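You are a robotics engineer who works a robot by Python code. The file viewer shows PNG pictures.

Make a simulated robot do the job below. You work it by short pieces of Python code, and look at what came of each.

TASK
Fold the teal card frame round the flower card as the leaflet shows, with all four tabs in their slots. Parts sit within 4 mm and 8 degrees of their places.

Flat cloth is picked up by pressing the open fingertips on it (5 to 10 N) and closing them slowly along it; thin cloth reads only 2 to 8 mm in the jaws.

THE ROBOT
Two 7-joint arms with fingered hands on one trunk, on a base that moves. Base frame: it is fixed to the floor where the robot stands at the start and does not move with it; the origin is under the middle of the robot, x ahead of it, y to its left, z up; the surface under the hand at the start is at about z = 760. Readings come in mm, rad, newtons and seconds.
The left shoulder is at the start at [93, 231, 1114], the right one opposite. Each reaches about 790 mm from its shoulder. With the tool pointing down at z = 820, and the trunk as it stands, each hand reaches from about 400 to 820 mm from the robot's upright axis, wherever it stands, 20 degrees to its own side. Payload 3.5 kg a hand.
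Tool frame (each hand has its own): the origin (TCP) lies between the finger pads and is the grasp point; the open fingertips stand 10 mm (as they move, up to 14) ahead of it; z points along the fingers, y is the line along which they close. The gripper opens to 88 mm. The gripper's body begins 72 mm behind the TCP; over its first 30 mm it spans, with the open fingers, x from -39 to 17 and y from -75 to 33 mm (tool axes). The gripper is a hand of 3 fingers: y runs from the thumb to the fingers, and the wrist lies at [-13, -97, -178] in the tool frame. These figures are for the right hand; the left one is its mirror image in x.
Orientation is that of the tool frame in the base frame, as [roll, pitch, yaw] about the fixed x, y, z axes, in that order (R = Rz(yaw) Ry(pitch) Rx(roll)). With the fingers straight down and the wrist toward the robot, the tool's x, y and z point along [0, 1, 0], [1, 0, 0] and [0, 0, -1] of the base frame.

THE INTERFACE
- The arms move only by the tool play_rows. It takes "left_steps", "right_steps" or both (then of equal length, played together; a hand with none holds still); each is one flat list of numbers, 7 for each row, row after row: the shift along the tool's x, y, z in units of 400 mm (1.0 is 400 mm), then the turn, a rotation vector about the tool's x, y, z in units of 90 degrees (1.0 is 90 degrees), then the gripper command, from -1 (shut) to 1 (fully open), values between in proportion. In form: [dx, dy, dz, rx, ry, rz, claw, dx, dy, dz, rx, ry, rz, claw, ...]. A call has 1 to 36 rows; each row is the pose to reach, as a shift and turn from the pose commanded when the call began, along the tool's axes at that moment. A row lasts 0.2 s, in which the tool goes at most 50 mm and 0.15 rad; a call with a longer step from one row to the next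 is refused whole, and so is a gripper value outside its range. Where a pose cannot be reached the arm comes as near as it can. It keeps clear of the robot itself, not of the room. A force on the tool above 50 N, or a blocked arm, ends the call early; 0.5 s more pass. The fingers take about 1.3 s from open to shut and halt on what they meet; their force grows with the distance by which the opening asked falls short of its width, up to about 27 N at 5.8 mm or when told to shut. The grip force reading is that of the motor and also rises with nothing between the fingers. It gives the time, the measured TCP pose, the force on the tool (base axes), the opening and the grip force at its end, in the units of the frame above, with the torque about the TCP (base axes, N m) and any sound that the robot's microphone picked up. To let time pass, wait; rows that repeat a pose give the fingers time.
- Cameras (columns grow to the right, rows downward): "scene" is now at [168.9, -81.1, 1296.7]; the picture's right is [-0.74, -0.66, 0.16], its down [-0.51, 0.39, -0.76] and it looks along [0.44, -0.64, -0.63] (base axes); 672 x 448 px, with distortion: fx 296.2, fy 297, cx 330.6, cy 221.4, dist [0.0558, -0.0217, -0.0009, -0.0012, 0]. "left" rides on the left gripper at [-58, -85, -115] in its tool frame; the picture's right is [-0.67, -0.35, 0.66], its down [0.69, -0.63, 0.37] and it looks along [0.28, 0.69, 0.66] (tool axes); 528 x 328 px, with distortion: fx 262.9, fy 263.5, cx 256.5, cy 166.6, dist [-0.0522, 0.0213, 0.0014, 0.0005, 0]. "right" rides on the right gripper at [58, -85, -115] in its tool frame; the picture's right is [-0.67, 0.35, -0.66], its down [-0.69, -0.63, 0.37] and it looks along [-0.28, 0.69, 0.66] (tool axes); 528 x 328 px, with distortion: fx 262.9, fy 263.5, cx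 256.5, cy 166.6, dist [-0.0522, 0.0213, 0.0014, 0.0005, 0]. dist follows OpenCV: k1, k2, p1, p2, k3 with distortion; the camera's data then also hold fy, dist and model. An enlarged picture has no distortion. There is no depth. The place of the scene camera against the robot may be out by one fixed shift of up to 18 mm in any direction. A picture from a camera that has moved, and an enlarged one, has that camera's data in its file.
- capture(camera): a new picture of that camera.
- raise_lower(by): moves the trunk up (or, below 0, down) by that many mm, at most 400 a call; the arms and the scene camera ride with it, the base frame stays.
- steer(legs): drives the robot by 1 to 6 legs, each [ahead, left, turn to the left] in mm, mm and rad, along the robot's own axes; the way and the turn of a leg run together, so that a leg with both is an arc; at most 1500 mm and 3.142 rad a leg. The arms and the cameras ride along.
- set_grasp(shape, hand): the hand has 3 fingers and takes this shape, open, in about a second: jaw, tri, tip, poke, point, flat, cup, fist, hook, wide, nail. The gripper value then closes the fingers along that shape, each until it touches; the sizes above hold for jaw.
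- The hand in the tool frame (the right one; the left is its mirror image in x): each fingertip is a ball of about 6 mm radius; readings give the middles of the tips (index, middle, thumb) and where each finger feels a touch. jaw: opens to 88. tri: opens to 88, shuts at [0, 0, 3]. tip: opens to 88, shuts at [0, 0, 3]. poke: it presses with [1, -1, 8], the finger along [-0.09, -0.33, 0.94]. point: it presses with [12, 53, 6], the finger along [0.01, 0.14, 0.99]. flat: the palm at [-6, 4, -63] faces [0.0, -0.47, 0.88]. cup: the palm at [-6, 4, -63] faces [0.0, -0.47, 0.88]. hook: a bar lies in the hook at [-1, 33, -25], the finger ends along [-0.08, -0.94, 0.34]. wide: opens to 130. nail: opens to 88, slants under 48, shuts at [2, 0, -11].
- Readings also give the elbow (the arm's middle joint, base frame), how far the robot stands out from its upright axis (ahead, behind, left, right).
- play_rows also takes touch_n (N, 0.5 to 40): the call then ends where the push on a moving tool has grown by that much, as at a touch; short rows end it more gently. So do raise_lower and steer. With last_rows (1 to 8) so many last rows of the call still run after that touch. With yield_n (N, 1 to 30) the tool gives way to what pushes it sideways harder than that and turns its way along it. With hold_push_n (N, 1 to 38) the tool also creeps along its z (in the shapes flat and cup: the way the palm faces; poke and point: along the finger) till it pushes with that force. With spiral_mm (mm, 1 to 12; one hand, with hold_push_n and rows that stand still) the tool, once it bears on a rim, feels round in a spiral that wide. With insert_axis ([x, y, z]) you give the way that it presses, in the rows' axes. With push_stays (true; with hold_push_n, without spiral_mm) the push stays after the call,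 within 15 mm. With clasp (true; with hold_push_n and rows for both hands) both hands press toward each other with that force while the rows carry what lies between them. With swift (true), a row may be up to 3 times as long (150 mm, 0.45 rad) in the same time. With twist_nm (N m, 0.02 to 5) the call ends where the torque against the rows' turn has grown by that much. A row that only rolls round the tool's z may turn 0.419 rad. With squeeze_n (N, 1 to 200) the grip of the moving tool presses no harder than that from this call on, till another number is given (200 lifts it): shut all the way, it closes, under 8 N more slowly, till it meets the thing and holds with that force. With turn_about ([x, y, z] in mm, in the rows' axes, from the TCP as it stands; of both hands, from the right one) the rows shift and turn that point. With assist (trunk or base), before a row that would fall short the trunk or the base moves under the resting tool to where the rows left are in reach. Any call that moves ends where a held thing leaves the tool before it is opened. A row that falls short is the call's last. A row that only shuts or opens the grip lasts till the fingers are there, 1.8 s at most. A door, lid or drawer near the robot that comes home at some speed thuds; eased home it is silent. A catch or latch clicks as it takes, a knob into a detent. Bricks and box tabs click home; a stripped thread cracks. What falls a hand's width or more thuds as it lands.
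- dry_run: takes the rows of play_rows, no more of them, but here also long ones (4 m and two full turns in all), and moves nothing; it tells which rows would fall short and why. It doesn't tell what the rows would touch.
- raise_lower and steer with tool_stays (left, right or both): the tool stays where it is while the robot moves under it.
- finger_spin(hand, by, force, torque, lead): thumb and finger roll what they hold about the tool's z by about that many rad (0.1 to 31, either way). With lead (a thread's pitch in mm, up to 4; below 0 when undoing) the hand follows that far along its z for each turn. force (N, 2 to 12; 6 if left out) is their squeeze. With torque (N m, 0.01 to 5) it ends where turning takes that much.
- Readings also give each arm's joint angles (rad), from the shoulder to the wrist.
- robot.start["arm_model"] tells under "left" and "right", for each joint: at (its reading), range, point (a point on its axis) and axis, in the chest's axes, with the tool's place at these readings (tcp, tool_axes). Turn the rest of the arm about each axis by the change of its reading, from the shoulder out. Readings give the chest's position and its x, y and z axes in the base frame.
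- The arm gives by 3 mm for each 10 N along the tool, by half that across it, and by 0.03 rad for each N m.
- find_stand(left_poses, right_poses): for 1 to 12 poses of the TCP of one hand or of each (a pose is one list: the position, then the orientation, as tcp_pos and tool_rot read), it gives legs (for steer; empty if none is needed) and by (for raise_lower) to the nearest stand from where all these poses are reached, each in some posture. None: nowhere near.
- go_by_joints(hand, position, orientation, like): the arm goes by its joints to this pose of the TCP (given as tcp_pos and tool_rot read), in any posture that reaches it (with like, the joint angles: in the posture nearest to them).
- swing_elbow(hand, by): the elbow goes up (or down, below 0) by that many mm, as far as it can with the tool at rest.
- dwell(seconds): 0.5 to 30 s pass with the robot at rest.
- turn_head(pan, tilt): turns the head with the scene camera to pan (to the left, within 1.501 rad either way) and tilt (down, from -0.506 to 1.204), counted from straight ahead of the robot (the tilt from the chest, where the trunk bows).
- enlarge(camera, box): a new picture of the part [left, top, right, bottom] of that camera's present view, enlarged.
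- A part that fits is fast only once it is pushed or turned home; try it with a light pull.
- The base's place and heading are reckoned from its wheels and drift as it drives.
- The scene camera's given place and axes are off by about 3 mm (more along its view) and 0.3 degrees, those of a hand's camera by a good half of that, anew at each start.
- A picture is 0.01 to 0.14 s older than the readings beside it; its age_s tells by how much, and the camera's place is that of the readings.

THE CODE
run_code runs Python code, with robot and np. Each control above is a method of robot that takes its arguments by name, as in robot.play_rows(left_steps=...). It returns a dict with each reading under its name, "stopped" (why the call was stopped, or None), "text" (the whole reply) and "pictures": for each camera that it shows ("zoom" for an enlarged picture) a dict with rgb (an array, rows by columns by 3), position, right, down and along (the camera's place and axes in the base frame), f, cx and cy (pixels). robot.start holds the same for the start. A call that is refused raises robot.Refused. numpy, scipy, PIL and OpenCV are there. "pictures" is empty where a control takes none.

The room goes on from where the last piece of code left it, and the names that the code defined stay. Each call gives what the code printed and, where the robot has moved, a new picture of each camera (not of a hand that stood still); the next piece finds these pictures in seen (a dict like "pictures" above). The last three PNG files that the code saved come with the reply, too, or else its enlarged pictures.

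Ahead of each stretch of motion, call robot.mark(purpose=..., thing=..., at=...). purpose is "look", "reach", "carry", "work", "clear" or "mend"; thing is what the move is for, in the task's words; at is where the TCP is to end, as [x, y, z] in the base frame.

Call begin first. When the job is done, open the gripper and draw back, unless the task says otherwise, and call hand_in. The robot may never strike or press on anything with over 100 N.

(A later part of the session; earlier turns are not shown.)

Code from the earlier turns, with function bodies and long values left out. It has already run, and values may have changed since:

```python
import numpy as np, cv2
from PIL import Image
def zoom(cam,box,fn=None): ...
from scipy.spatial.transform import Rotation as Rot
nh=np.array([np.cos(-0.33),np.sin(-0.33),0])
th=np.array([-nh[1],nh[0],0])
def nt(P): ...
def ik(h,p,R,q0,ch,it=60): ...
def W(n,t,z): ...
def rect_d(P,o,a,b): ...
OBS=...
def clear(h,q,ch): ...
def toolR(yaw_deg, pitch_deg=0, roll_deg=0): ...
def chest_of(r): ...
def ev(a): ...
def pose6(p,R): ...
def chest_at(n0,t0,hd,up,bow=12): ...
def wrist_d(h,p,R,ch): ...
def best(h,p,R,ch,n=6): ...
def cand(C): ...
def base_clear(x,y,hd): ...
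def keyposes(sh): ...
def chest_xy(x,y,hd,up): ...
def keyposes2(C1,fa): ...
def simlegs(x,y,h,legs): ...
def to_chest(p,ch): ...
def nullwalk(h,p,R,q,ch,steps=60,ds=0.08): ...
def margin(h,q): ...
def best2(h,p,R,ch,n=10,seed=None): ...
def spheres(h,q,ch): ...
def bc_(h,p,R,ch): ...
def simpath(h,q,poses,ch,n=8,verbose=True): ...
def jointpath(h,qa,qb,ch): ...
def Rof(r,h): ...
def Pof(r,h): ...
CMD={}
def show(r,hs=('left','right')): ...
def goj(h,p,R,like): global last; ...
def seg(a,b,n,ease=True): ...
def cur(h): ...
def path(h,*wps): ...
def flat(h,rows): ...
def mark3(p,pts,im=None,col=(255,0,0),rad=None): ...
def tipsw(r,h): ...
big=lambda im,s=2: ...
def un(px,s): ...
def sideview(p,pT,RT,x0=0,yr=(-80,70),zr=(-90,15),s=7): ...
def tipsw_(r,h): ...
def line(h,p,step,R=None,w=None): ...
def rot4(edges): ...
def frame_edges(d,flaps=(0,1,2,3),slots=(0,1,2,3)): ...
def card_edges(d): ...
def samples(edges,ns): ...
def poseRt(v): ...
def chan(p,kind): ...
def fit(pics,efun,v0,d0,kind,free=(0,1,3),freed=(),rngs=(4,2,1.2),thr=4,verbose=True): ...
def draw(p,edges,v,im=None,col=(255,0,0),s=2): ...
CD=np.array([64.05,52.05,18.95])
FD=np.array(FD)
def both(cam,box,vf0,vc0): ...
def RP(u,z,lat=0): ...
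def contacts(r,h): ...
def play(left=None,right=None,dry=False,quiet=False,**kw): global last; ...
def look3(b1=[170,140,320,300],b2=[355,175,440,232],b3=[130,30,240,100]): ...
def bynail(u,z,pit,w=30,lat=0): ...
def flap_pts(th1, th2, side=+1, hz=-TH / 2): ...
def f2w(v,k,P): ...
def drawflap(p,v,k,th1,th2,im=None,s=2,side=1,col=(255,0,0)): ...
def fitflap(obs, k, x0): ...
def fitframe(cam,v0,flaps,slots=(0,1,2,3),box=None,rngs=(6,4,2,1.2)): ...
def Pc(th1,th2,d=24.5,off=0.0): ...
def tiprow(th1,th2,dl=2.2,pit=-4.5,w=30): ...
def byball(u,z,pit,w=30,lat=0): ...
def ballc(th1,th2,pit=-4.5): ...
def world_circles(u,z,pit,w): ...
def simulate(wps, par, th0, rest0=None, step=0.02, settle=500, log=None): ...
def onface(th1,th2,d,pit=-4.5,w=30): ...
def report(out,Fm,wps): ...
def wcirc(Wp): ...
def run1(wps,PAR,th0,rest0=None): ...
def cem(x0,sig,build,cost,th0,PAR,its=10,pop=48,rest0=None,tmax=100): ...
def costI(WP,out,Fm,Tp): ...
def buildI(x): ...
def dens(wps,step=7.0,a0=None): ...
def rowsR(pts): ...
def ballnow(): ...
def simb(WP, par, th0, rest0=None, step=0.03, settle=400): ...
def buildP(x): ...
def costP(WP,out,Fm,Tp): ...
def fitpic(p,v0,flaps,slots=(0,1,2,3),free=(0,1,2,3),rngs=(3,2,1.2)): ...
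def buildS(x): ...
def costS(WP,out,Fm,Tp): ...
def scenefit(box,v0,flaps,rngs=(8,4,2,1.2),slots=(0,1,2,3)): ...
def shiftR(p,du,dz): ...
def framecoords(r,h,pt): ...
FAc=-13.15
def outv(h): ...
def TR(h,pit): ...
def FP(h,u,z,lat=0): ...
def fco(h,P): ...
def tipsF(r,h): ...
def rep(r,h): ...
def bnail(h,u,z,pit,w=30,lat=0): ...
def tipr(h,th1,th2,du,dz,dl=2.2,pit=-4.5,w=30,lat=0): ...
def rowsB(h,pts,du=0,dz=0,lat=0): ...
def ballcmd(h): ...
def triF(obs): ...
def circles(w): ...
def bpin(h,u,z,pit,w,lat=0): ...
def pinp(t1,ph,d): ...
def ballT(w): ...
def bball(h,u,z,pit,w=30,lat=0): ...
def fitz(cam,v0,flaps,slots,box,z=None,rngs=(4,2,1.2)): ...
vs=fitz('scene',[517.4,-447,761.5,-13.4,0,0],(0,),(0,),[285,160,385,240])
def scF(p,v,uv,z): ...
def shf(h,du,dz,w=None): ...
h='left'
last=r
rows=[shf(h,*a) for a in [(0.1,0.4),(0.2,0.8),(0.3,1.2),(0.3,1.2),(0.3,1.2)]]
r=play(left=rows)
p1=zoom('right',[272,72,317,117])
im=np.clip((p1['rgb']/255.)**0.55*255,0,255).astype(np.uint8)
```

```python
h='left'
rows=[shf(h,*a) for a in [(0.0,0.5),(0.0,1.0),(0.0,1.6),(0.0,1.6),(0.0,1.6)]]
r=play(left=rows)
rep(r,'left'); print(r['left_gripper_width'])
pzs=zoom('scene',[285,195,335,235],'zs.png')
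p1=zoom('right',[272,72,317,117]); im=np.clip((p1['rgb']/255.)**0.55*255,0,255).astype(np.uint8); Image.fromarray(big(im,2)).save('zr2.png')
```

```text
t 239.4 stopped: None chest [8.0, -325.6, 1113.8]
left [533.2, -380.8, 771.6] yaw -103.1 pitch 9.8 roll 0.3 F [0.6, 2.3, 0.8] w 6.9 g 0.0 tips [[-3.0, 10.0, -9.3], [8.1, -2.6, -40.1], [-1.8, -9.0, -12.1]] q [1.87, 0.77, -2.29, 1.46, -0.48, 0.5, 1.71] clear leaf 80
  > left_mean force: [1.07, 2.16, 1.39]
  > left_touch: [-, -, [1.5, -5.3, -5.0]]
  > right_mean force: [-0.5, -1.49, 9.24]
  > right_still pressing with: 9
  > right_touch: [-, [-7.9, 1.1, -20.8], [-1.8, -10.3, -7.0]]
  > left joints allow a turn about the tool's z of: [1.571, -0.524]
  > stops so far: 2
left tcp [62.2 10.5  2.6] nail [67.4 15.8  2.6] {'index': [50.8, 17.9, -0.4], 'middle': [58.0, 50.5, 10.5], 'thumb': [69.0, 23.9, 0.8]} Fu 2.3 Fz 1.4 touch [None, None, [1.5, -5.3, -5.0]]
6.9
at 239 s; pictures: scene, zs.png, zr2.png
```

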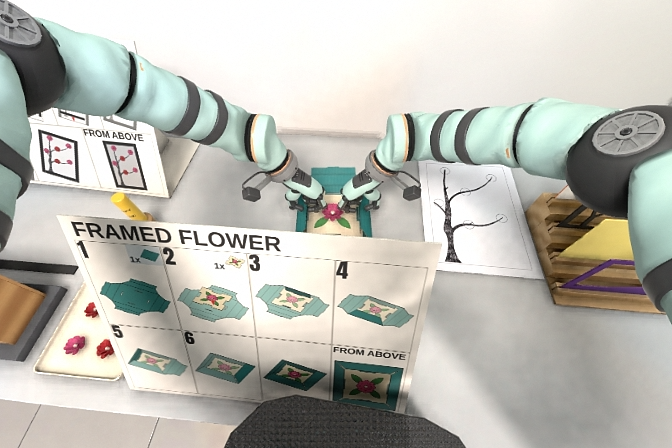

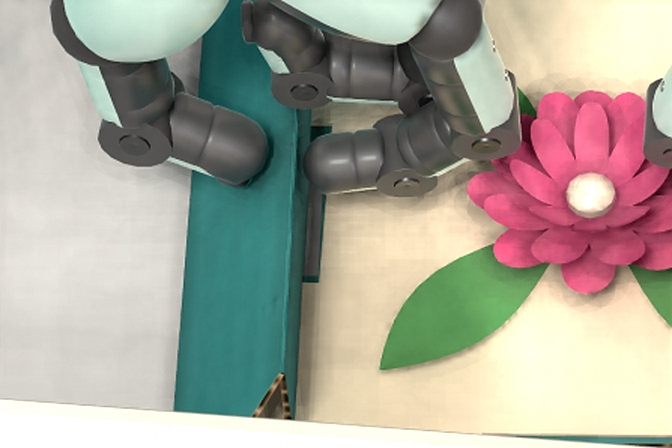

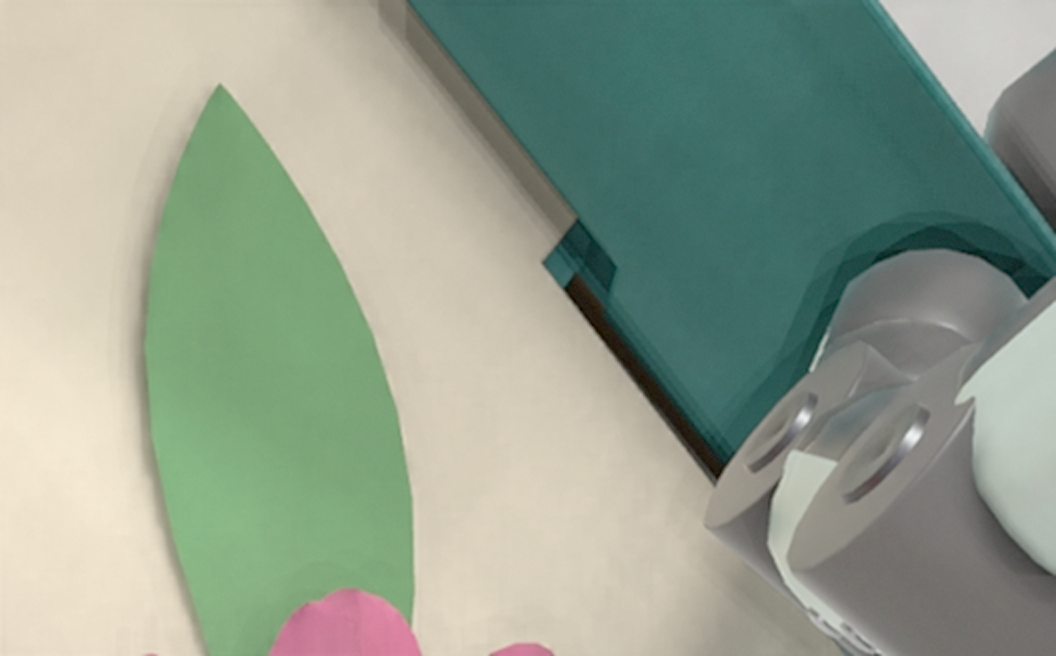

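```python
h='left'
rows=[shf(h,*a) for a in [(0.2,0.4),(0.4,0.9),(0.4,0.9),(0.4,0.9),(0.4,0.9)]]
r=play(left=rows)
rep(r,'left'); print(r['left_gripper_width'])
pzs=zoom('scene',[285,195,335,235],'zs.png')
p1=zoom('right',[272,72,317,117]); im=np.clip((p1['rgb']/255.)**0.55*255,0,255).astype(np.uint8); Image.fromarray(big(im,2)).save('zr2.png')
```

```text
t 240.8 stopped: None chest [8.1, -325.7, 1113.8]
left [533.8, -380.1, 773.2] yaw -103.1 pitch 9.8 roll 0.3 F [0.2, 0.2, 0.2] w 7.5 g 0.0 tips [[-1.7, 9.8, -10.5], [8.1, -2.6, -40.1], [-2.1, -10.2, -10.4]] q [1.87, 0.77, -2.29, 1.47, -0.48, 0.49, 1.72] clear leaf 80
  > left_mean force: [0.0, 0.09, 0.71]
  > left_touch: [[0.5, 5.5, -5.3], -, [2.2, -6.0, -4.7]]
  > right_mean force: [-0.23, -0.42, 9.13]
  > right_still pressing with: 9
  > right_touch: [-, [-8.7, 0.8, -21.2], [-0.9, -10.5, -6.3]]
  > left joints allow a turn about the tool's z of: [1.571, -0.524]
  > stops so far: 2
left tcp [63.1 12.1  3.1] nail [68.5 17.4  3. ] {'index': [51.6, 20.8, 1.3], 'middle': [58.8, 52.1, 11.0], 'thumb': [71.3, 24.1, 0.9]} Fu 0.1 Fz 0.7 touch [[0.5, 5.5, -5.3], None, [2.2, -6.0, -4.7]]
7.5
at 241 s; pictures: scene, zs.png, zr2.png
```

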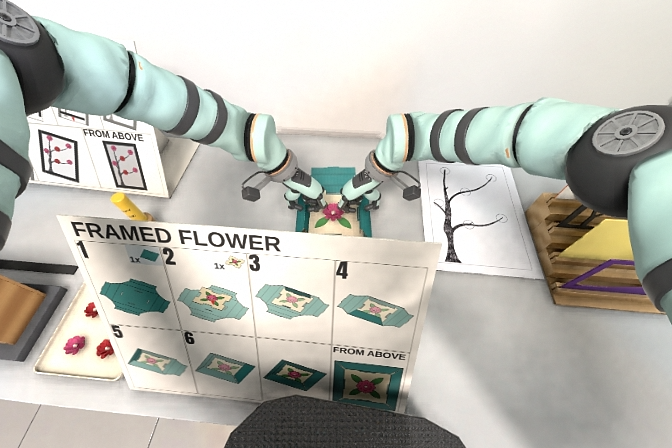

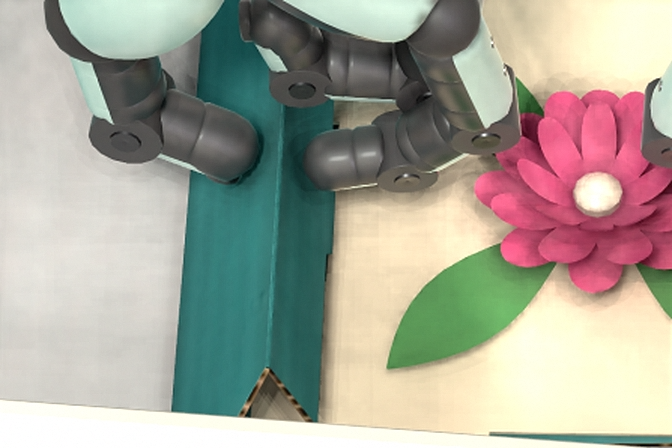

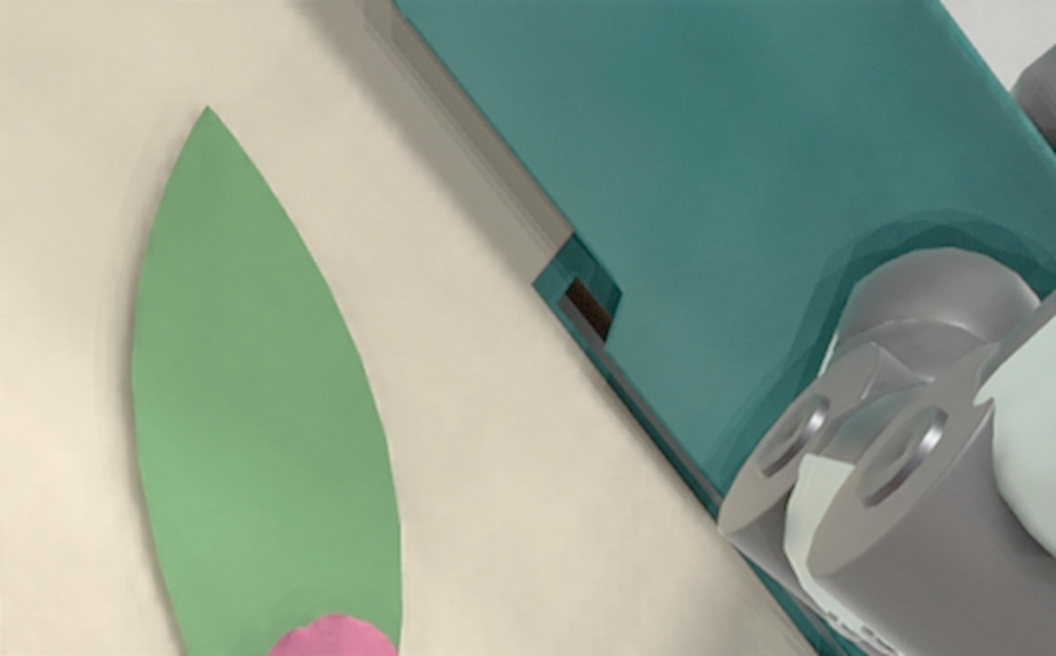

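```python
h='left'
for n,uv,z in [('foot',(177,350),-0.6),('ridge',(270,350),27),('strip edge',(322,350),6),('tab edge',(331,245),4),('notch corner',(329,281),1),('notch corner2',(338,126),1)]:
    print(n,scF(pzs,vs,uv,z))
rows=[shf(h,*a) for a in [(0,-0.8),(0,-1.6),(0,-2.4),(0,-3.0),(0,-3.0),(0,-3.0)]]
robot.mark(purpose='work',thing='left flap of the teal card frame (tab into its slot)',at=[float(x) for x in shf(h,0,-5.5)[0]])
r=play(left=rows)
rep(r,'left'); print(r['left_gripper_width'])
pzs=zoom('scene',[285,195,335,235],'zs.png')
p1=zoom('right',[272,72,317,117]); im=np.clip((p1['rgb']/255.)**0.55*255,0,255).astype(np.uint8); Image.fromarray(big(im,2)).save('zr2.png')
```

```text
foot [-33.6  79.1  -0.6]
ridge [-51.6  57.6  27. ]
strip edge [-38.2  50.7   6. ]
tab edge [-12.9  50.3   4. ]
notch corner [-19.2  50.7   1. ]
notch corner2 [17.7 50.5  1. ]
t 242.7 stopped: None chest [7.8, -325.5, 1113.8]
left [533.6, -380.5, 771.3] yaw -103.0 pitch 9.8 roll 0.3 F [-0.3, 1.9, 4.0] w 8.2 g 0.1 tips [[-1.7, 9.8, -10.5], [8.1, -2.6, -40.1], [-2.1, -11.0, -12.1]] q [1.86, 0.77, -2.29, 1.46, -0.48, 0.49, 1.71] clear leaf 79
  > left_mean force: [0.24, 1.16, 3.67]
  > left_touch: [[1.4, 6.1, -5.5], -, [0.8, -6.8, -4.5]]
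  > right_mean force: [0.46, -0.76, 9.28]
  > right_still pressing with: 9
  > right_touch: [-, [-8.1, 0.5, -19.5], [-1.0, -9.7, -6.4]]
  > left joints allow a turn about the tool's z of: [1.571, -0.524]
  > stops so far: 2
left tcp [62.6 10.2  3. ] nail [68.4 15.6  2.9] {'index': [51.2, 18.9, 1.2], 'middle': [58.4, 50.2, 10.9], 'thumb': [71.4, 24.0, 0.8]} Fu 1.2 Fz 3.7 touch [[1.4, 6.1, -5.5], None, [0.8, -6.8, -4.5]]
8.2
at 243 s; pictures: scene, zs.png, zr2.png
```

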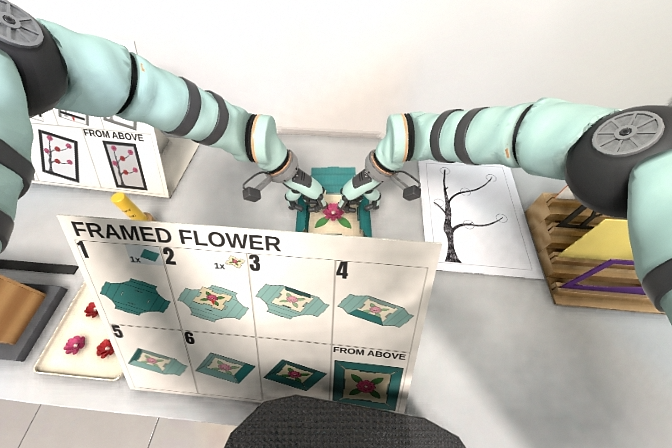

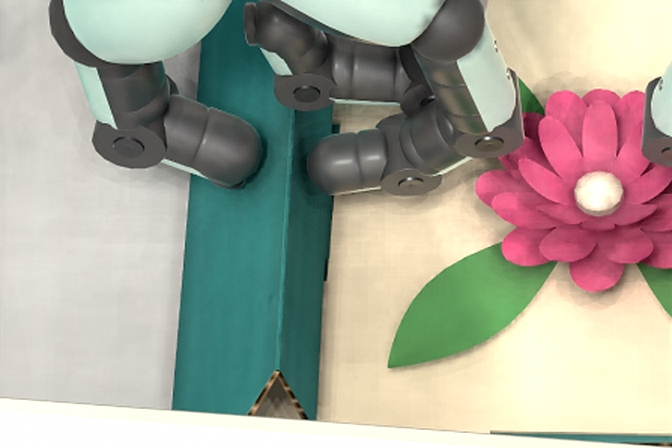

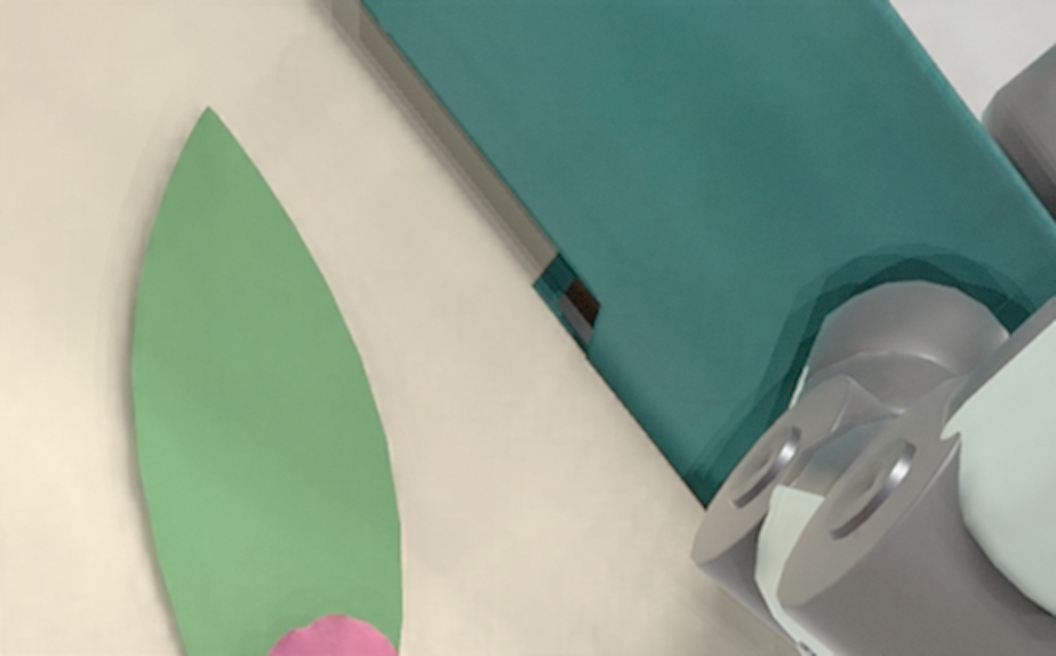

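```python
h='left'
rows=[shf(h,2.7*k/8,-4.3*k/8) for k in range(1,9)]; rows+=[rows[-1]]*2
robot.mark(purpose='work',thing='left flap of the teal card frame (tab into its slot)',at=[float(x) for x in rows[-1][0]])
r=play(left=rows)
rep(r,'left'); print(r['left_gripper_width'])
pzs=zoom('scene',[285,195,335,235],'zs.png')
p1=zoom('right',[272,72,317,117]); im=np.clip((p1['rgb']/255.)**0.55*255,0,255).astype(np.uint8); Image.fromarray(big(im,2)).save('zr2.png')
```

```text
t 245.2 stopped: None chest [7.7, -326.8, 1114.3]
left [534.1, -379.5, 769.3] yaw -103.0 pitch 9.8 roll 0.4 F [-0.9, -2.6, 10.2] w 9.0 g 0.1 tips [[-3.1, 11.3, -10.1], [8.1, -2.6, -40.1], [-1.8, -9.8, -12.3]] q [1.86, 0.77, -2.28, 1.46, -0.48, 0.49, 1.71] clear leaf 79
  > left_mean force: [-1.05, -1.06, 10.3]
  > left_touch: [[1.7, 6.5, -4.5], -, [1.3, -5.5, -4.5]]
  > right_mean force: [1.45, 0.6, 9.03]
  > right_still pressing with: 9
  > right_touch: [-, [-7.9, 0.8, -20.2], [-1.0, -9.7, -5.5]]
  > left joints allow a turn about the tool's z of: [1.571, -0.524]
  > stops so far: 2
left tcp [63.7  8.2  3.2] nail [69.9 13.6  3.2] {'index': [50.9, 16.2, 0.1], 'middle': [59.4, 48.2, 11.1], 'thumb': [71.3, 22.0, 1.3]} Fu -1.3 Fz 10.3 touch [[1.7, 6.5, -4.5], None, [1.3, -5.5, -4.5]]
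9.0
at 245 s; pictures: scene, zs.png, zr2.png
```

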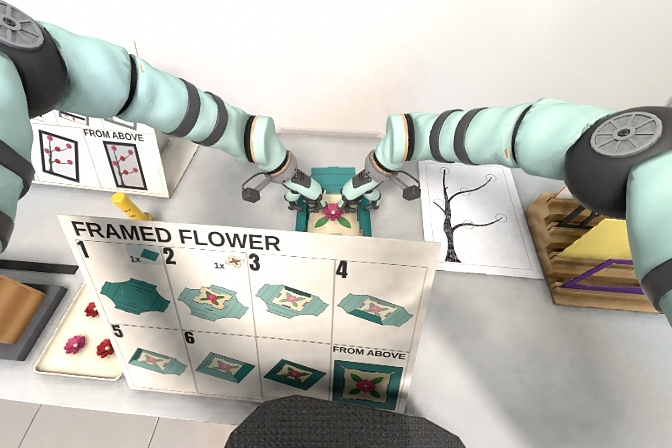

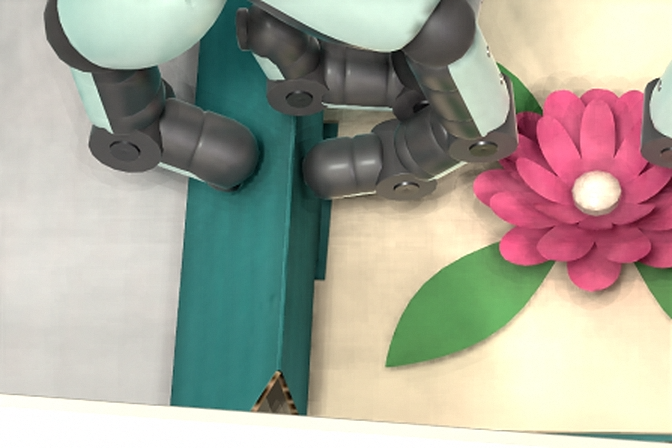

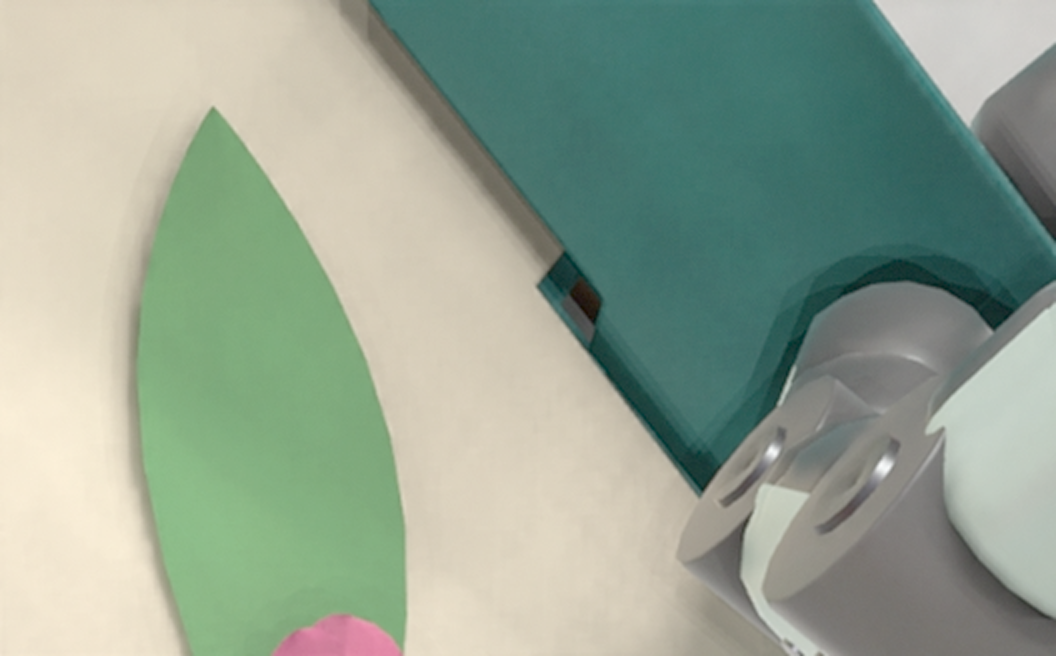

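```python
h='left'
rows=[shf(h,2.2*k/6,0.3*k/6) for k in range(1,7)]; rows+=[rows[-1]]*2
robot.mark(purpose='work',thing='left flap of the teal card frame (tab into its slot)',at=[float(x) for x in rows[-1][0]])
r=play(left=rows)
rep(r,'left'); rep(r,'right'); print(r['left_gripper_width'])
pzs=zoom('scene',[285,195,335,235],'zs.png')
p1=zoom('right',[272,72,317,117]); im=np.clip((p1['rgb']/255.)**0.55*255,0,255).astype(np.uint8); Image.fromarray(big(im,2)).save('zr2.png')
```

```text
t 247.3 stopped: None chest [9.3, -325.9, 1113.9]
left [534.3, -377.4, 768.5] yaw -103.1 pitch 9.8 roll 0.3 F [-2.2, -7.1, 3.7] w 8.7 g 0.1 tips [[-2.5, 10.7, -9.6], [8.1, -2.6, -40.1], [-1.8, -9.8, -12.3]] q [1.86, 0.78, -2.28, 1.46, -0.48, 0.49, 1.7] clear leaf 79
  > left_mean force: [-1.98, -6.3, 4.86]
  > left_touch: [[0.6, 6.6, -6.1], -, [0.9, -5.1, -5.6]]
  > right_mean force: [1.84, 2.19, 8.35]
  > right_still pressing with: 9
  > right_touch: [-, [-7.6, 0.8, -20.7], [-0.7, -10.1, -5.2]]
  > left joints allow a turn about the tool's z of: [1.571, -0.524]
  > heard: click
  > stops so far: 2
left tcp [65.8  7.4  2.9] nail [71.8 12.8  2.9] {'index': [53.6, 15.0, 0.4], 'middle': [61.5, 47.4, 10.8], 'thumb': [73.4, 21.2, 1.1]} Fu -6.6 Fz 4.9 touch [[0.6, 6.6, -6.1], None, [0.9, -5.1, -5.6]]
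right tcp [63.5  5.2  1.5] nail [73.9 11.4  1.5] {'index': [46.2, 13.6, 0.4], 'middle': [59.6, 45.1, 8.3], 'thumb': [75.5, 18.9, -0.2]} Fu -2.6 Fz 8.3 touch [None, [-7.6, 0.8, -20.7], [-0.7, -10.1, -5.2]]
8.7
at 247 s; pictures: scene, zs.png, zr2.png
```

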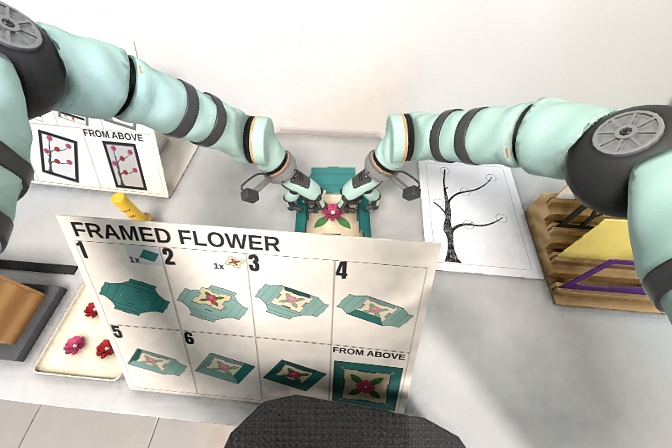

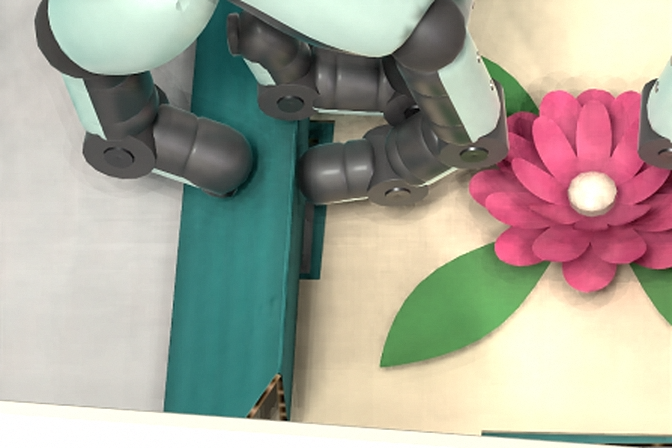

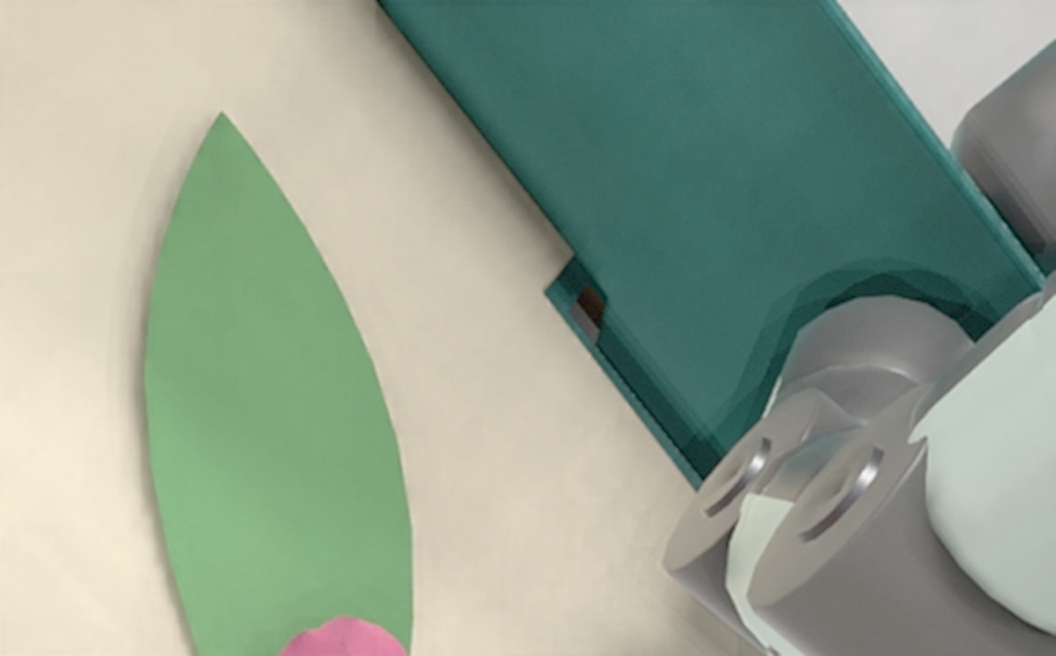

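```python
print(nt(np.array([519,-439,761.])), nh, th, OBS)
ch=chest_of(last); C0=np.array([519,-439.5,766.])
for h,y0 in (('right',76.8),('left',-103.2)):
    q0=np.array(last[h+'_joint angles'])
    for sg in (1,-1):
        print(h,sg)
        simpath(h,q0,[(C0+np.array([0,0,40]),toolR(y0,0))]+[(C0,toolR(y0+sg*a,0)) for a in (0,15,30,45,60,75,90)],ch,n=4)
```

```text
[ 633. -247.  761.] [ 0.94604234 -0.32404303  0.        ] [0.32404303 0.94604234 0.        ] {'leaf': (array([276.8553615, -58.8906513, 760.       ]), array([-142.57893249, -416.25863115,    0.        ]), array([138.12218216, -47.31028215, 264.        ])), 'leaf2': (array([661.13524265, -91.15476363, 760.        ]), array([142.57893249, 416.25863115,   0.        ]), array([138.12218216, -47.31028215, 264.        ])), 'glue': (array([567.82718041, -54.96629141, 760.        ]), array([11.35250812, -3.88851634,  0.        ]), array([  0.,   0., 118.])), 'wall': (array([  513.20444563, -1232.82042366,   700.        ]), array([ 648.08605679, 1892.08468706,    0.        ]), array([   0.,    0., 1500.])), 'box': (array([364.82346016, 139.29767736, 950.        ]), array([113.41505994, 331.11482023,   0.        ]), array([122.98550466, -42.12559369,   0.        ]))}
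right 1
   right [ 519. -440.  806.] True clear 72 minq6 0.87 [ 1.77  0.29 -1.93  0.93 -0.64  0.87  1.6 ]
   right [ 519. -440.  766.] True clear 51 minq6 0.86 [ 1.68  0.23 -1.93  0.81 -0.64  0.87  1.54]
   right [ 519. -440.  766.] True clear 3 minq6 0.97 [ 1.63  0.06 -1.92  0.43 -0.72  1.3   1.11]
   right [ 519. -440.  766.] False clear -46 minq6 1.49 [ 1.59 -0.12 -1.93  0.07 -0.86  1.69  0.71]
   right [ 519. -440.  766.] False clear -45 minq6 1.72 [ 1.62 -0.14 -1.98  0.07 -0.91  1.83  0.46]
   right [ 519. -440.  766.] False clear -42 minq6 1.86 [ 1.66 -0.17 -2.04  0.07 -0.95  1.95  0.21]
   right [ 519. -440.  766.] False clear -35 minq6 1.98 [ 1.7  -0.21 -2.12  0.07 -0.98  2.05 -0.03]
   right [ 519. -440.  766.] False clear -28 minq6 2.08 [ 1.73 -0.26 -2.23  0.07 -1.01  2.13 -0.28]
right -1
   right [ 519. -440.  806.] True clear 72 minq6 0.87 [ 1.77  0.29 -1.93  0.93 -0.64  0.87  1.6 ]
   right [ 519. -440.  766.] True clear 51 minq6 0.86 [ 1.68  0.23 -1.93  0.81 -0.64  0.87  1.54]
   right [ 519. -440.  766.] True clear 55 minq6 0.54 [ 1.74  0.29 -2.01  1.03 -0.58  0.54  1.94]
   right [ 519. -440.  766.] True clear 56 minq6 0.22 [ 1.86  0.27 -2.19  1.18 -0.46  0.22  2.34]
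   right [ 519. -440.  766.] True clear 47 minq6 0.03 [ 2.01  0.16 -2.41  1.28 -0.22 -0.03  2.68]
   right [ 519. -440.  766.] False clear 34 minq6 0.07 [ 2.12  0.02 -2.53  1.33  0.24 -0.17  2.74]
   right [ 519. -440.  766.] False clear 27 minq6 0.2 [ 2.14 -0.02 -2.53  1.34  0.99 -0.34  2.31]
   right [ 519. -440.  766.] True clear 18 minq6 0.38 [ 2.16 -0.09 -2.53  1.31  1.4  -0.49  2.27]
left 1
   left [ 519. -440.  806.] True clear 76 minq6 0.5 [ 1.83  0.77 -2.12  1.44 -0.42  0.51  1.67]
   left [ 519. -440.  766.] True clear 49 minq6 0.49 [ 1.73  0.73 -2.1   1.37 -0.42  0.49  1.63]
   left [ 519. -440.  766.] True clear 53 minq6 0.19 [ 1.8   0.73 -2.2   1.5  -0.28  0.19  1.91]
   left [ 519. -440.  766.] True clear 66 minq6 0.03 [ 1.89  0.68 -2.33  1.6  -0.08 -0.09  2.15]
   left [ 519. -440.  766.] True clear 60 minq6 0.16 [ 1.97  0.6  -2.42  1.68  0.18 -0.33  2.34]
   left [ 519. -440.  766.] True clear 53 minq6 0.38 [ 2.02  0.51 -2.48  1.72  0.46 -0.52  2.49]
   left [ 519. -440.  766.] True clear 46 minq6 0.56 [ 2.07  0.41 -2.51  1.72  0.75 -0.66  2.62]
   left [ 519. -440.  766.] True clear 42 minq6 0.68 [ 2.1   0.31 -2.53  1.69  1.06 -0.74  2.71]
left -1
   left [ 519. -440.  806.] True clear 76 minq6 0.5 [ 1.83  0.77 -2.12  1.44 -0.42  0.51  1.67]
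   left [ 519. -440.  766.] True clear 49 minq6 0.49 [ 1.73  0.73 -2.1   1.37 -0.42  0.49  1.63]
   left [ 519. -440.  766.] True clear 36 minq6 0.56 [ 1.68  0.68 -2.03  1.22 -0.52  0.79  1.34]
   left [ 519. -440.  766.] True clear 25 minq6 0.86 [ 1.66  0.6  -2.01  1.04 -0.62  1.08  1.05]
   left [ 519. -440.  766.] True clear 13 minq6 1.16 [ 1.65  0.49 -2.02  0.84 -0.72  1.38  0.74]
   left [ 519. -440.  766.] True clear 0 minq6 1.45 [ 1.63  0.35 -2.08  0.61 -0.84  1.68  0.41]
   left [ 519. -440.  766.] False clear -39 minq6 1.76 [ 1.56  0.14 -2.2   0.19 -1.03  2.09 -0.06]
   left [ 519. -440.  766.] False clear -50 minq6 2.12 [ 1.55  0.05 -2.22  0.08 -1.23  2.26 -0.38]
at 247 s; pictures: none, as the robot has not moved
```

```python
C0=np.array([519.3,-439.5,0.])
def bidx(h,P,pit,w=88):
    R=TR(h,pit); t=np.array([4 if h=='right' else -4,49,2.]); return (np.asarray(P,float)-R@t,R,w)
def arcP(h,a,r=39,z=768.8):
    # a: 0 = start (left hand far / right hand near), 90 = end (left / right); counter-clockwise
    s=1 if h=='left' else -1; return C0+s*r*ev(FAc+a)+np.array([0,0,z])
ch=chest_of(last)
for h in ('left','right'):
    simpath(h,np.array(last[h+'_joint angles']),[bidx(h,arcP(h,0,z=790),8)[:2]]+[bidx(h,arcP(h,a),8)[:2] for a in (0,30,60,90)],ch,n=4)
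# flat flap corners against the leaflet's foot
print([round(float((C0+148*ev(a))@nh)) for a in (150,161,170)])
zoom('right',[60,0,330,200],'zr.png'); zoom('left',[250,0,528,180],'zl.png')
```

```text
left [ 572. -402.  799.] True clear 73 minq6 0.55 [ 1.84  0.73 -2.21  1.23 -0.48  0.72  1.61]
   left [ 572. -402.  778.] True clear 59 minq6 0.7 [ 1.79  0.7  -2.2   1.19 -0.48  0.7   1.59]
   left [ 571. -382.  778.] True clear 60 minq6 0.69 [ 1.79  0.76 -2.21  1.25 -0.48  0.69  1.57]
   left [ 561. -365.  778.] True clear 65 minq6 0.63 [ 1.8   0.82 -2.22  1.35 -0.48  0.63  1.58]
   left [ 543. -355.  778.] True clear 73 minq6 0.55 [ 1.83  0.86 -2.25  1.46 -0.48  0.55  1.62]
   right [ 474. -479.  799.] True clear 80 minq6 0.71 [ 1.87  0.42 -2.06  1.24 -0.68  0.71  1.78]
   right [ 474. -479.  778.] True clear 81 minq6 0.7 [ 1.83  0.39 -2.06  1.19 -0.69  0.7   1.76]
   right [ 475. -499.  778.] True clear 84 minq6 0.71 [ 1.81  0.43 -2.06  1.19 -0.69  0.73  1.71]
   right [ 486. -516.  778.] True clear 93 minq6 0.74 [ 1.78  0.44 -2.04  1.11 -0.7   0.8   1.64]
   right [ 503. -525.  778.] True clear 98 minq6 0.82 [ 1.75  0.4  -2.03  0.97 -0.7   0.9   1.56]
[488, 486, 487]
at 247 s; pictures: zr.png, zl.png
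```

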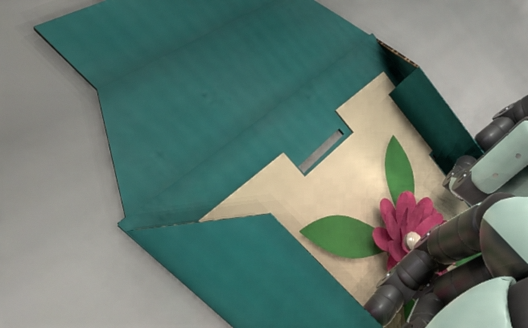

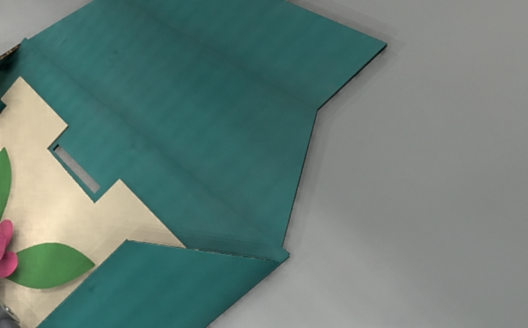

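```python
rows={}
for h,du in (('left',-2.5),('right',0)):
    p,R,w=cur(h); a=bidx(h,arcP(h,0,z=774),8); m=bidx(h,arcP(h,0,z=788),8)
    p1=p+du*outv(h)+np.array([0,0,5]); p2=p1+np.array([0,0,16]); p3=0.5*(p2+m[0]); p3[2]=795
    rows[h]=path(h,(p1,R,17,2),(p2,R,24,2),(p3,m[1],52,3),(m[0],m[1],88,4),(a[0],a[1],88,3),(a[0],a[1],88,1))
    print([fco(h,x[0]).round(0).tolist() for x in rows[h]])
robot.mark(purpose='reach',thing='flower card in the frame (fingertips on it, to turn the frame)',at=[float(x) for x in rows['left'][-1][0]])
r=play(left=rows['left'],right=rows['right'])
rep(r,'left'); rep(r,'right')
zoom('scene',[280,160,390,245],'zs.png')
```

```text
[[66.0, 8.0, 3.0], [65.0, 10.0, 3.0], [65.0, 18.0, 3.0], [65.0, 26.0, 3.0], [63.0, 29.0, 9.0], [60.0, 32.0, 18.0], [58.0, 34.0, 24.0], [56.0, 34.0, 28.0], [54.0, 35.0, 35.0], [52.0, 35.0, 41.0], [50.0, 36.0, 45.0], [50.0, 32.0, 45.0], [50.0, 26.0, 45.0], [50.0, 22.0, 45.0], [50.0, 22.0, 45.0]]
[[64.0, 4.0, 2.0], [64.0, 7.0, 2.0], [64.0, 15.0, 2.0], [64.0, 23.0, 2.0], [62.0, 26.0, -4.0], [59.0, 31.0, -11.0], [57.0, 34.0, -16.0], [56.0, 34.0, -20.0], [54.0, 35.0, -26.0], [52.0, 35.0, -31.0], [50.0, 36.0, -35.0], [50.0, 32.0, -35.0], [50.0, 26.0, -35.0], [50.0, 22.0, -35.0], [50.0, 22.0, -35.0]]
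t 250.5 stopped: None chest [11.3, -325.8, 1115.0]
left [573.2, -403.4, 782.0] yaw -103.2 pitch 8.1 roll 0.2 F [-0.2, 1.0, 0.6] w 81.1 g 0.0 tips [[0.2, 49.1, 2.1], [8.1, -2.6, -40.1], [0.6, -49.8, 0.2]] q [1.81, 0.72, -2.21, 1.23, -0.48, 0.69, 1.6] clear leaf 66
right [474.7, -477.5, 780.8] yaw 77.0 pitch 8.3 roll -0.2 F [1.0, -0.4, 0.4] w 85.8 g 0.0 tips [[1.2, 49.4, 2.0], [-7.0, -3.1, -39.9], [0.2, -50.8, 1.1]] q [1.85, 0.39, -2.07, 1.22, -0.69, 0.68, 1.79] clear leaf 82
  > left joints allow a turn about the tool's z of: [0.698, -0.524]
  > right joints allow a turn about the tool's z of: [0.698, -0.698]
  > stops so far: 2
left tcp [49.3 20.9 46.7] nail [91.3 31.2 46.7] {'index': [1.0, 11.9, 46.9], 'middle': [46.2, 61.0, 54.7], 'thumb': [98.7, 27.7, 47.3]} Fu 0.9 Fz 0.6 touch None
right tcp [ 49.2  19.7 -34.4] nail [ 93.5  30.5 -34.3] {'index': [0.6, 10.6, -35.7], 'middle': [46.5, 59.7, -27.5], 'thumb': [99.6, 25.9, -34.4]} Fu 0.2 Fz 0.4 touch None
at 251 s; pictures: scene, right, left, zs.png
```

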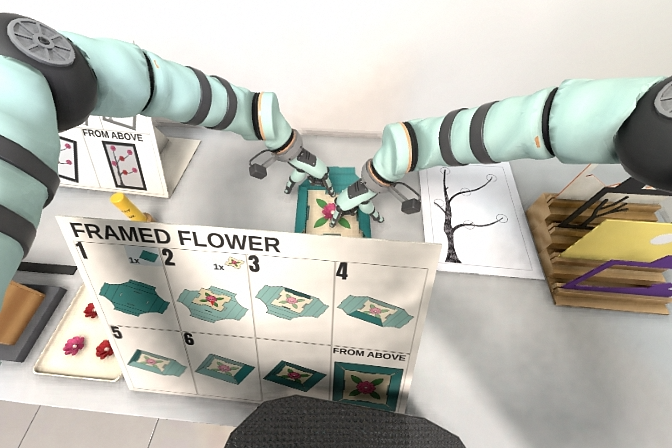

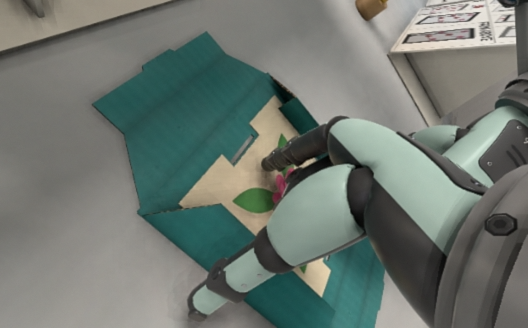

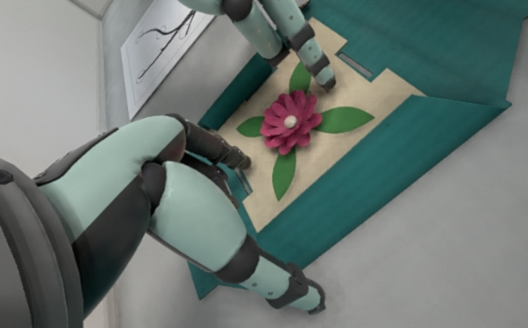

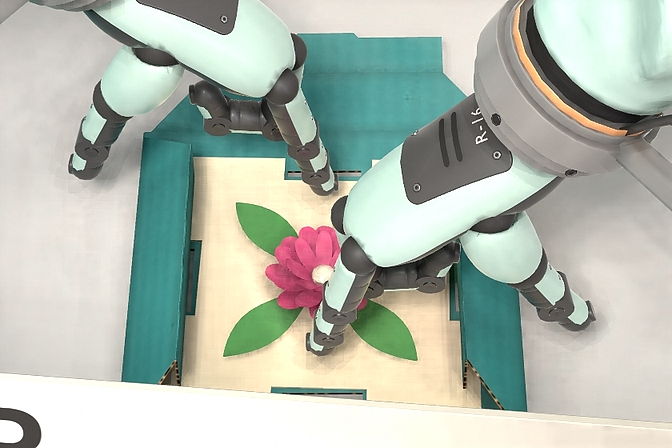

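```python
vfr=fitframe('right',np.array([520,-438.5,761.5,-13.3,0,0]),(2,),slots=(2,),box=[80,20,320,230])
def fitcard(cam,v0,box,sides=(0,1,2,3),rngs=(3,2,1.2)):
    pics=[zoom(cam,box)]
    return fit(pics,lambda d:[e for e in card_edges(d) if e[2] in sides],v0,CD,'cream',free=(0,1,3),rngs=rngs)[0],pics[0]
vs=fitz('scene',[517.4,-445,761.5,-13.4,0,0],(0,),(0,2),[280,160,390,245],rngs=(6,4,2,1.2))
```

```text
pose [ 520.88 -438.97  760.68  -13.8     0.      0.  ] dims [] n 210 mad 0.05
pose [ 518.28 -445.82  761.5   -14.21    0.      0.  ] dims [] n 66 mad 0.13
at 254 s; pictures: 406_zoom.png, 407_zoom.png
```

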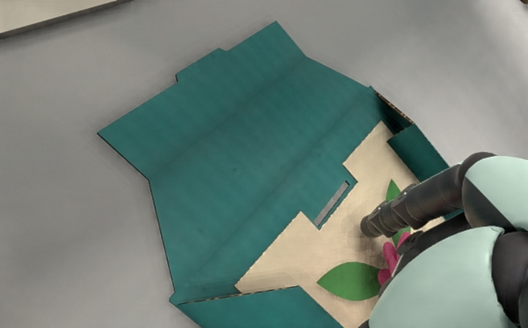

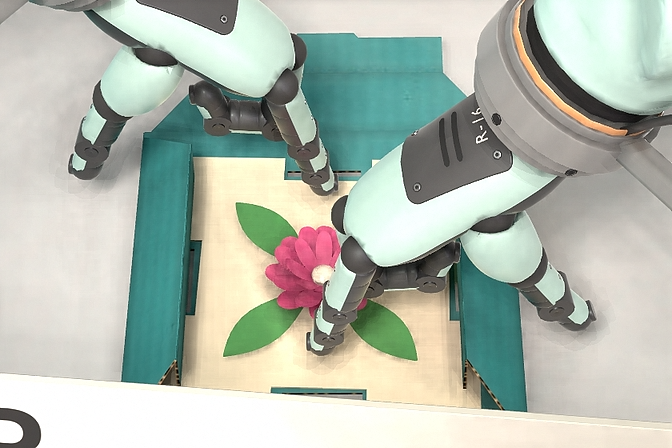

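```python
def fitcard(cam,v0,box,sides=(0,1,2,3),rngs=(2.5,1.5,1.2)):
    pics=[zoom(cam,box)]; v0=np.array(v0,float); v0[2]+=1.0
    return fit(pics,lambda d:[e for e in card_edges(d) if e[2] in sides],v0,CD,'card',free=(0,1,3),rngs=rngs)[0],pics[0]
def relcard(vc,vf):
    Rv,t=poseRt(vf); o=Rv.T@(vc[:3]-t); print('card offset in frame',o[:2].round(1),'yaw %.1f'%(vc[3]-vf[3]))
vc,pc=fitcard('right',vfr,[160,90,310,230],sides=(2,)); relcard(vc,vfr)
Image.fromarray(draw(pc,card_edges(CD),vc,im=draw(pc,frame_edges(FD,flaps=()),vfr,col=(255,255,0)))).save('zr.png')
vc,pc=fitcard('scene',vs,[295,183,370,240],sides=(0,2)); relcard(vc,vs)
Image.fromarray(draw(pc,card_edges(CD),vc,im=draw(pc,frame_edges(FD,flaps=()),vs,col=(255,255,0),s=1.5),s=1.5)).save('zs.png')
```

```text
pose [ 520.55 -438.81  761.68  -15.35    0.      0.  ] dims [] n 59 mad 0.05
card offset in frame [-0.4  0.1] yaw -1.6
pose [ 516.62 -445.35  762.5   -16.1     0.      0.  ] dims [] n 52 mad 0.15
card offset in frame [-1.7  0.1] yaw -1.9
at 257 s; pictures: zr.png, zs.png
```

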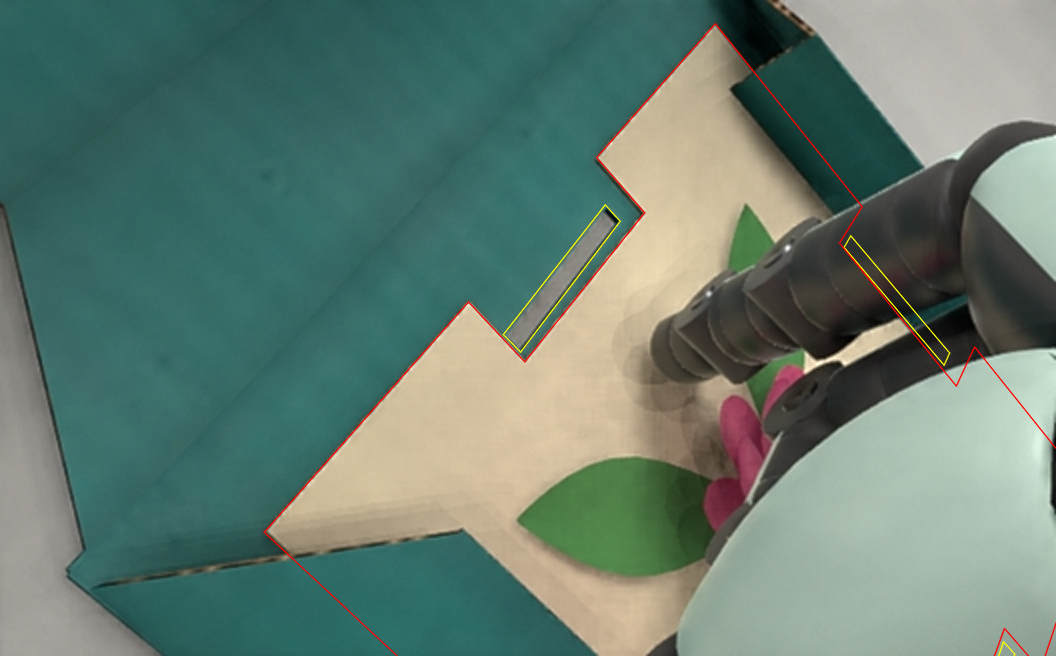

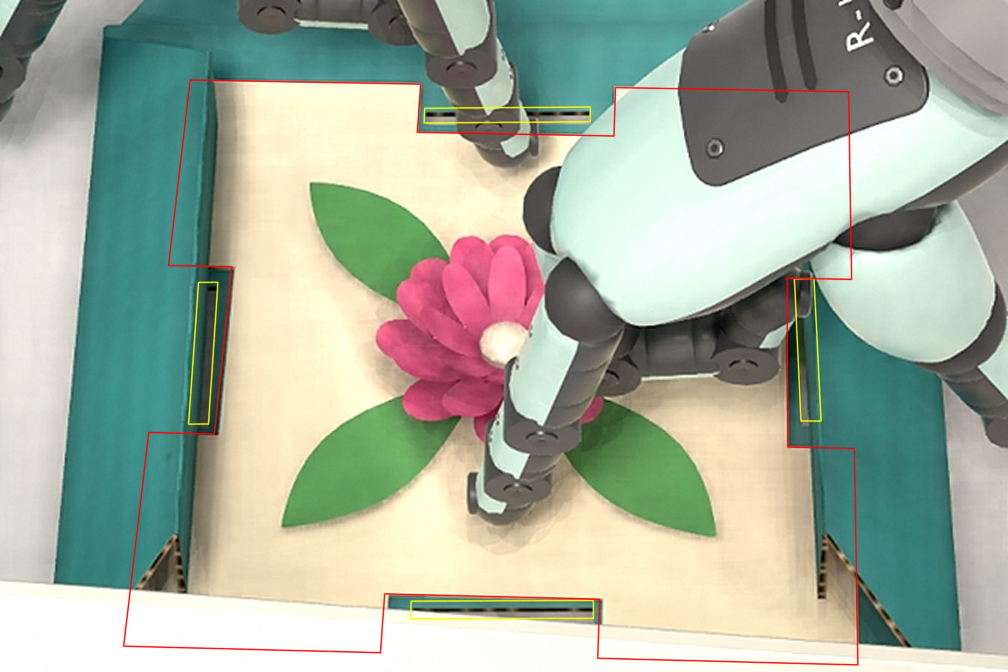

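```python
C0=np.array([520.3,-439.0,0.]); rows={}
for h in ('left','right'):
    P,R=Pof(last,h),Rof(last,h); CMD[h]=(P,R); tip=np.array(last[h+'_fingertips'][0]); I=P+R@tip
    s=1 if h=='left' else -1; rv=s*39*ev(-13.8); z=768.6
    print(h,(I-C0).round(1),rv.round(1))
    def row(a): return (C0+Rot.from_euler('z',a,degrees=True).apply(rv)+np.array([0,0,z])-R@np.array([tip[0],48,2.]),R,88)
    r0=row(0); rr=[(0.4*P+0.6*r0[0],R,88),r0,r0,r0]
    for k in range(1,15):
        x=k/14; rr.append(row(93.5*(0.6*x+0.4*(1-np.cos(np.pi*x))/2)))
    rows[h]=rr+[rr[-1]]
robot.mark(purpose='carry',thing='teal card frame (quarter turn on the table)',at=[float(x) for x in rows['left'][-1][0]])
r=play(left=rows['left'],right=rows['right'],hold_push_n=5,push_stays=True)
rep(r,'left'); rep(r,'right')
zoom('scene',[260,170,410,250],'zs.png')
```

```text
left [ 42.1 -11.5 773. ] [37.9 -9.3  0. ]
right [-35.8   9.1 771.7] [-37.9   9.3  -0. ]
t 261.1 stopped: None chest [9.8, -325.1, 1114.1]
left [537.3, -352.9, 775.4] yaw -102.8 pitch 7.7 roll 0.4 F [2.1, 1.2, 2.9] w 81.9 g 0.2 tips [[-1.1, 49.6, 2.4], [8.1, -2.6, -40.1], [0.6, -49.8, 0.2]] q [1.84, 0.88, -2.26, 1.51, -0.48, 0.51, 1.63] clear leaf 74
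right [504.1, -523.4, 775.6] yaw 77.1 pitch 7.8 roll -0.1 F [-1.2, 2.2, 5.0] w 77.6 g 0.1 tips [[0.3, 45.6, 1.5], [-7.0, -3.1, -39.9], [0.2, -50.8, 1.1]] q [1.76, 0.4, -2.03, 0.99, -0.7, 0.88, 1.57] clear leaf 98
  > left_still pressing with: 5
  > left_touch: [[-1.9, 51.4, 6.3], -, -]
  > right_still pressing with: 5
  > right_touch: [[2.0, 50.7, 7.3], -, -]
  > left joints allow a turn about the tool's z of: [6.283, -0.524]
  > right joints allow a turn about the tool's z of: [0.698, -0.349]
  > stops so far: 2
left tcp [90.3 14.3  0.3] nail [132.8  24.4   0. ] {'index': [41.5, 5.3, -0.5], 'middle': [87.6, 54.4, 8.1], 'thumb': [139.7, 20.8, 0.6]} Fu 1.6 Fz 2.9 touch [[-1.9, 51.4, 6.3], None, None]
right tcp [87.2 14.5  4.7] nail [127.5  24.3   4.8] {'index': [42.2, 6.8, 4.2], 'middle': [84.8, 54.5, 11.6], 'thumb': [137.7, 20.3, 4.7]} Fu -1.9 Fz 5.0 touch [[2.0, 50.7, 7.3], None, None]
at 262 s; pictures: scene, right, left, zs.png
```

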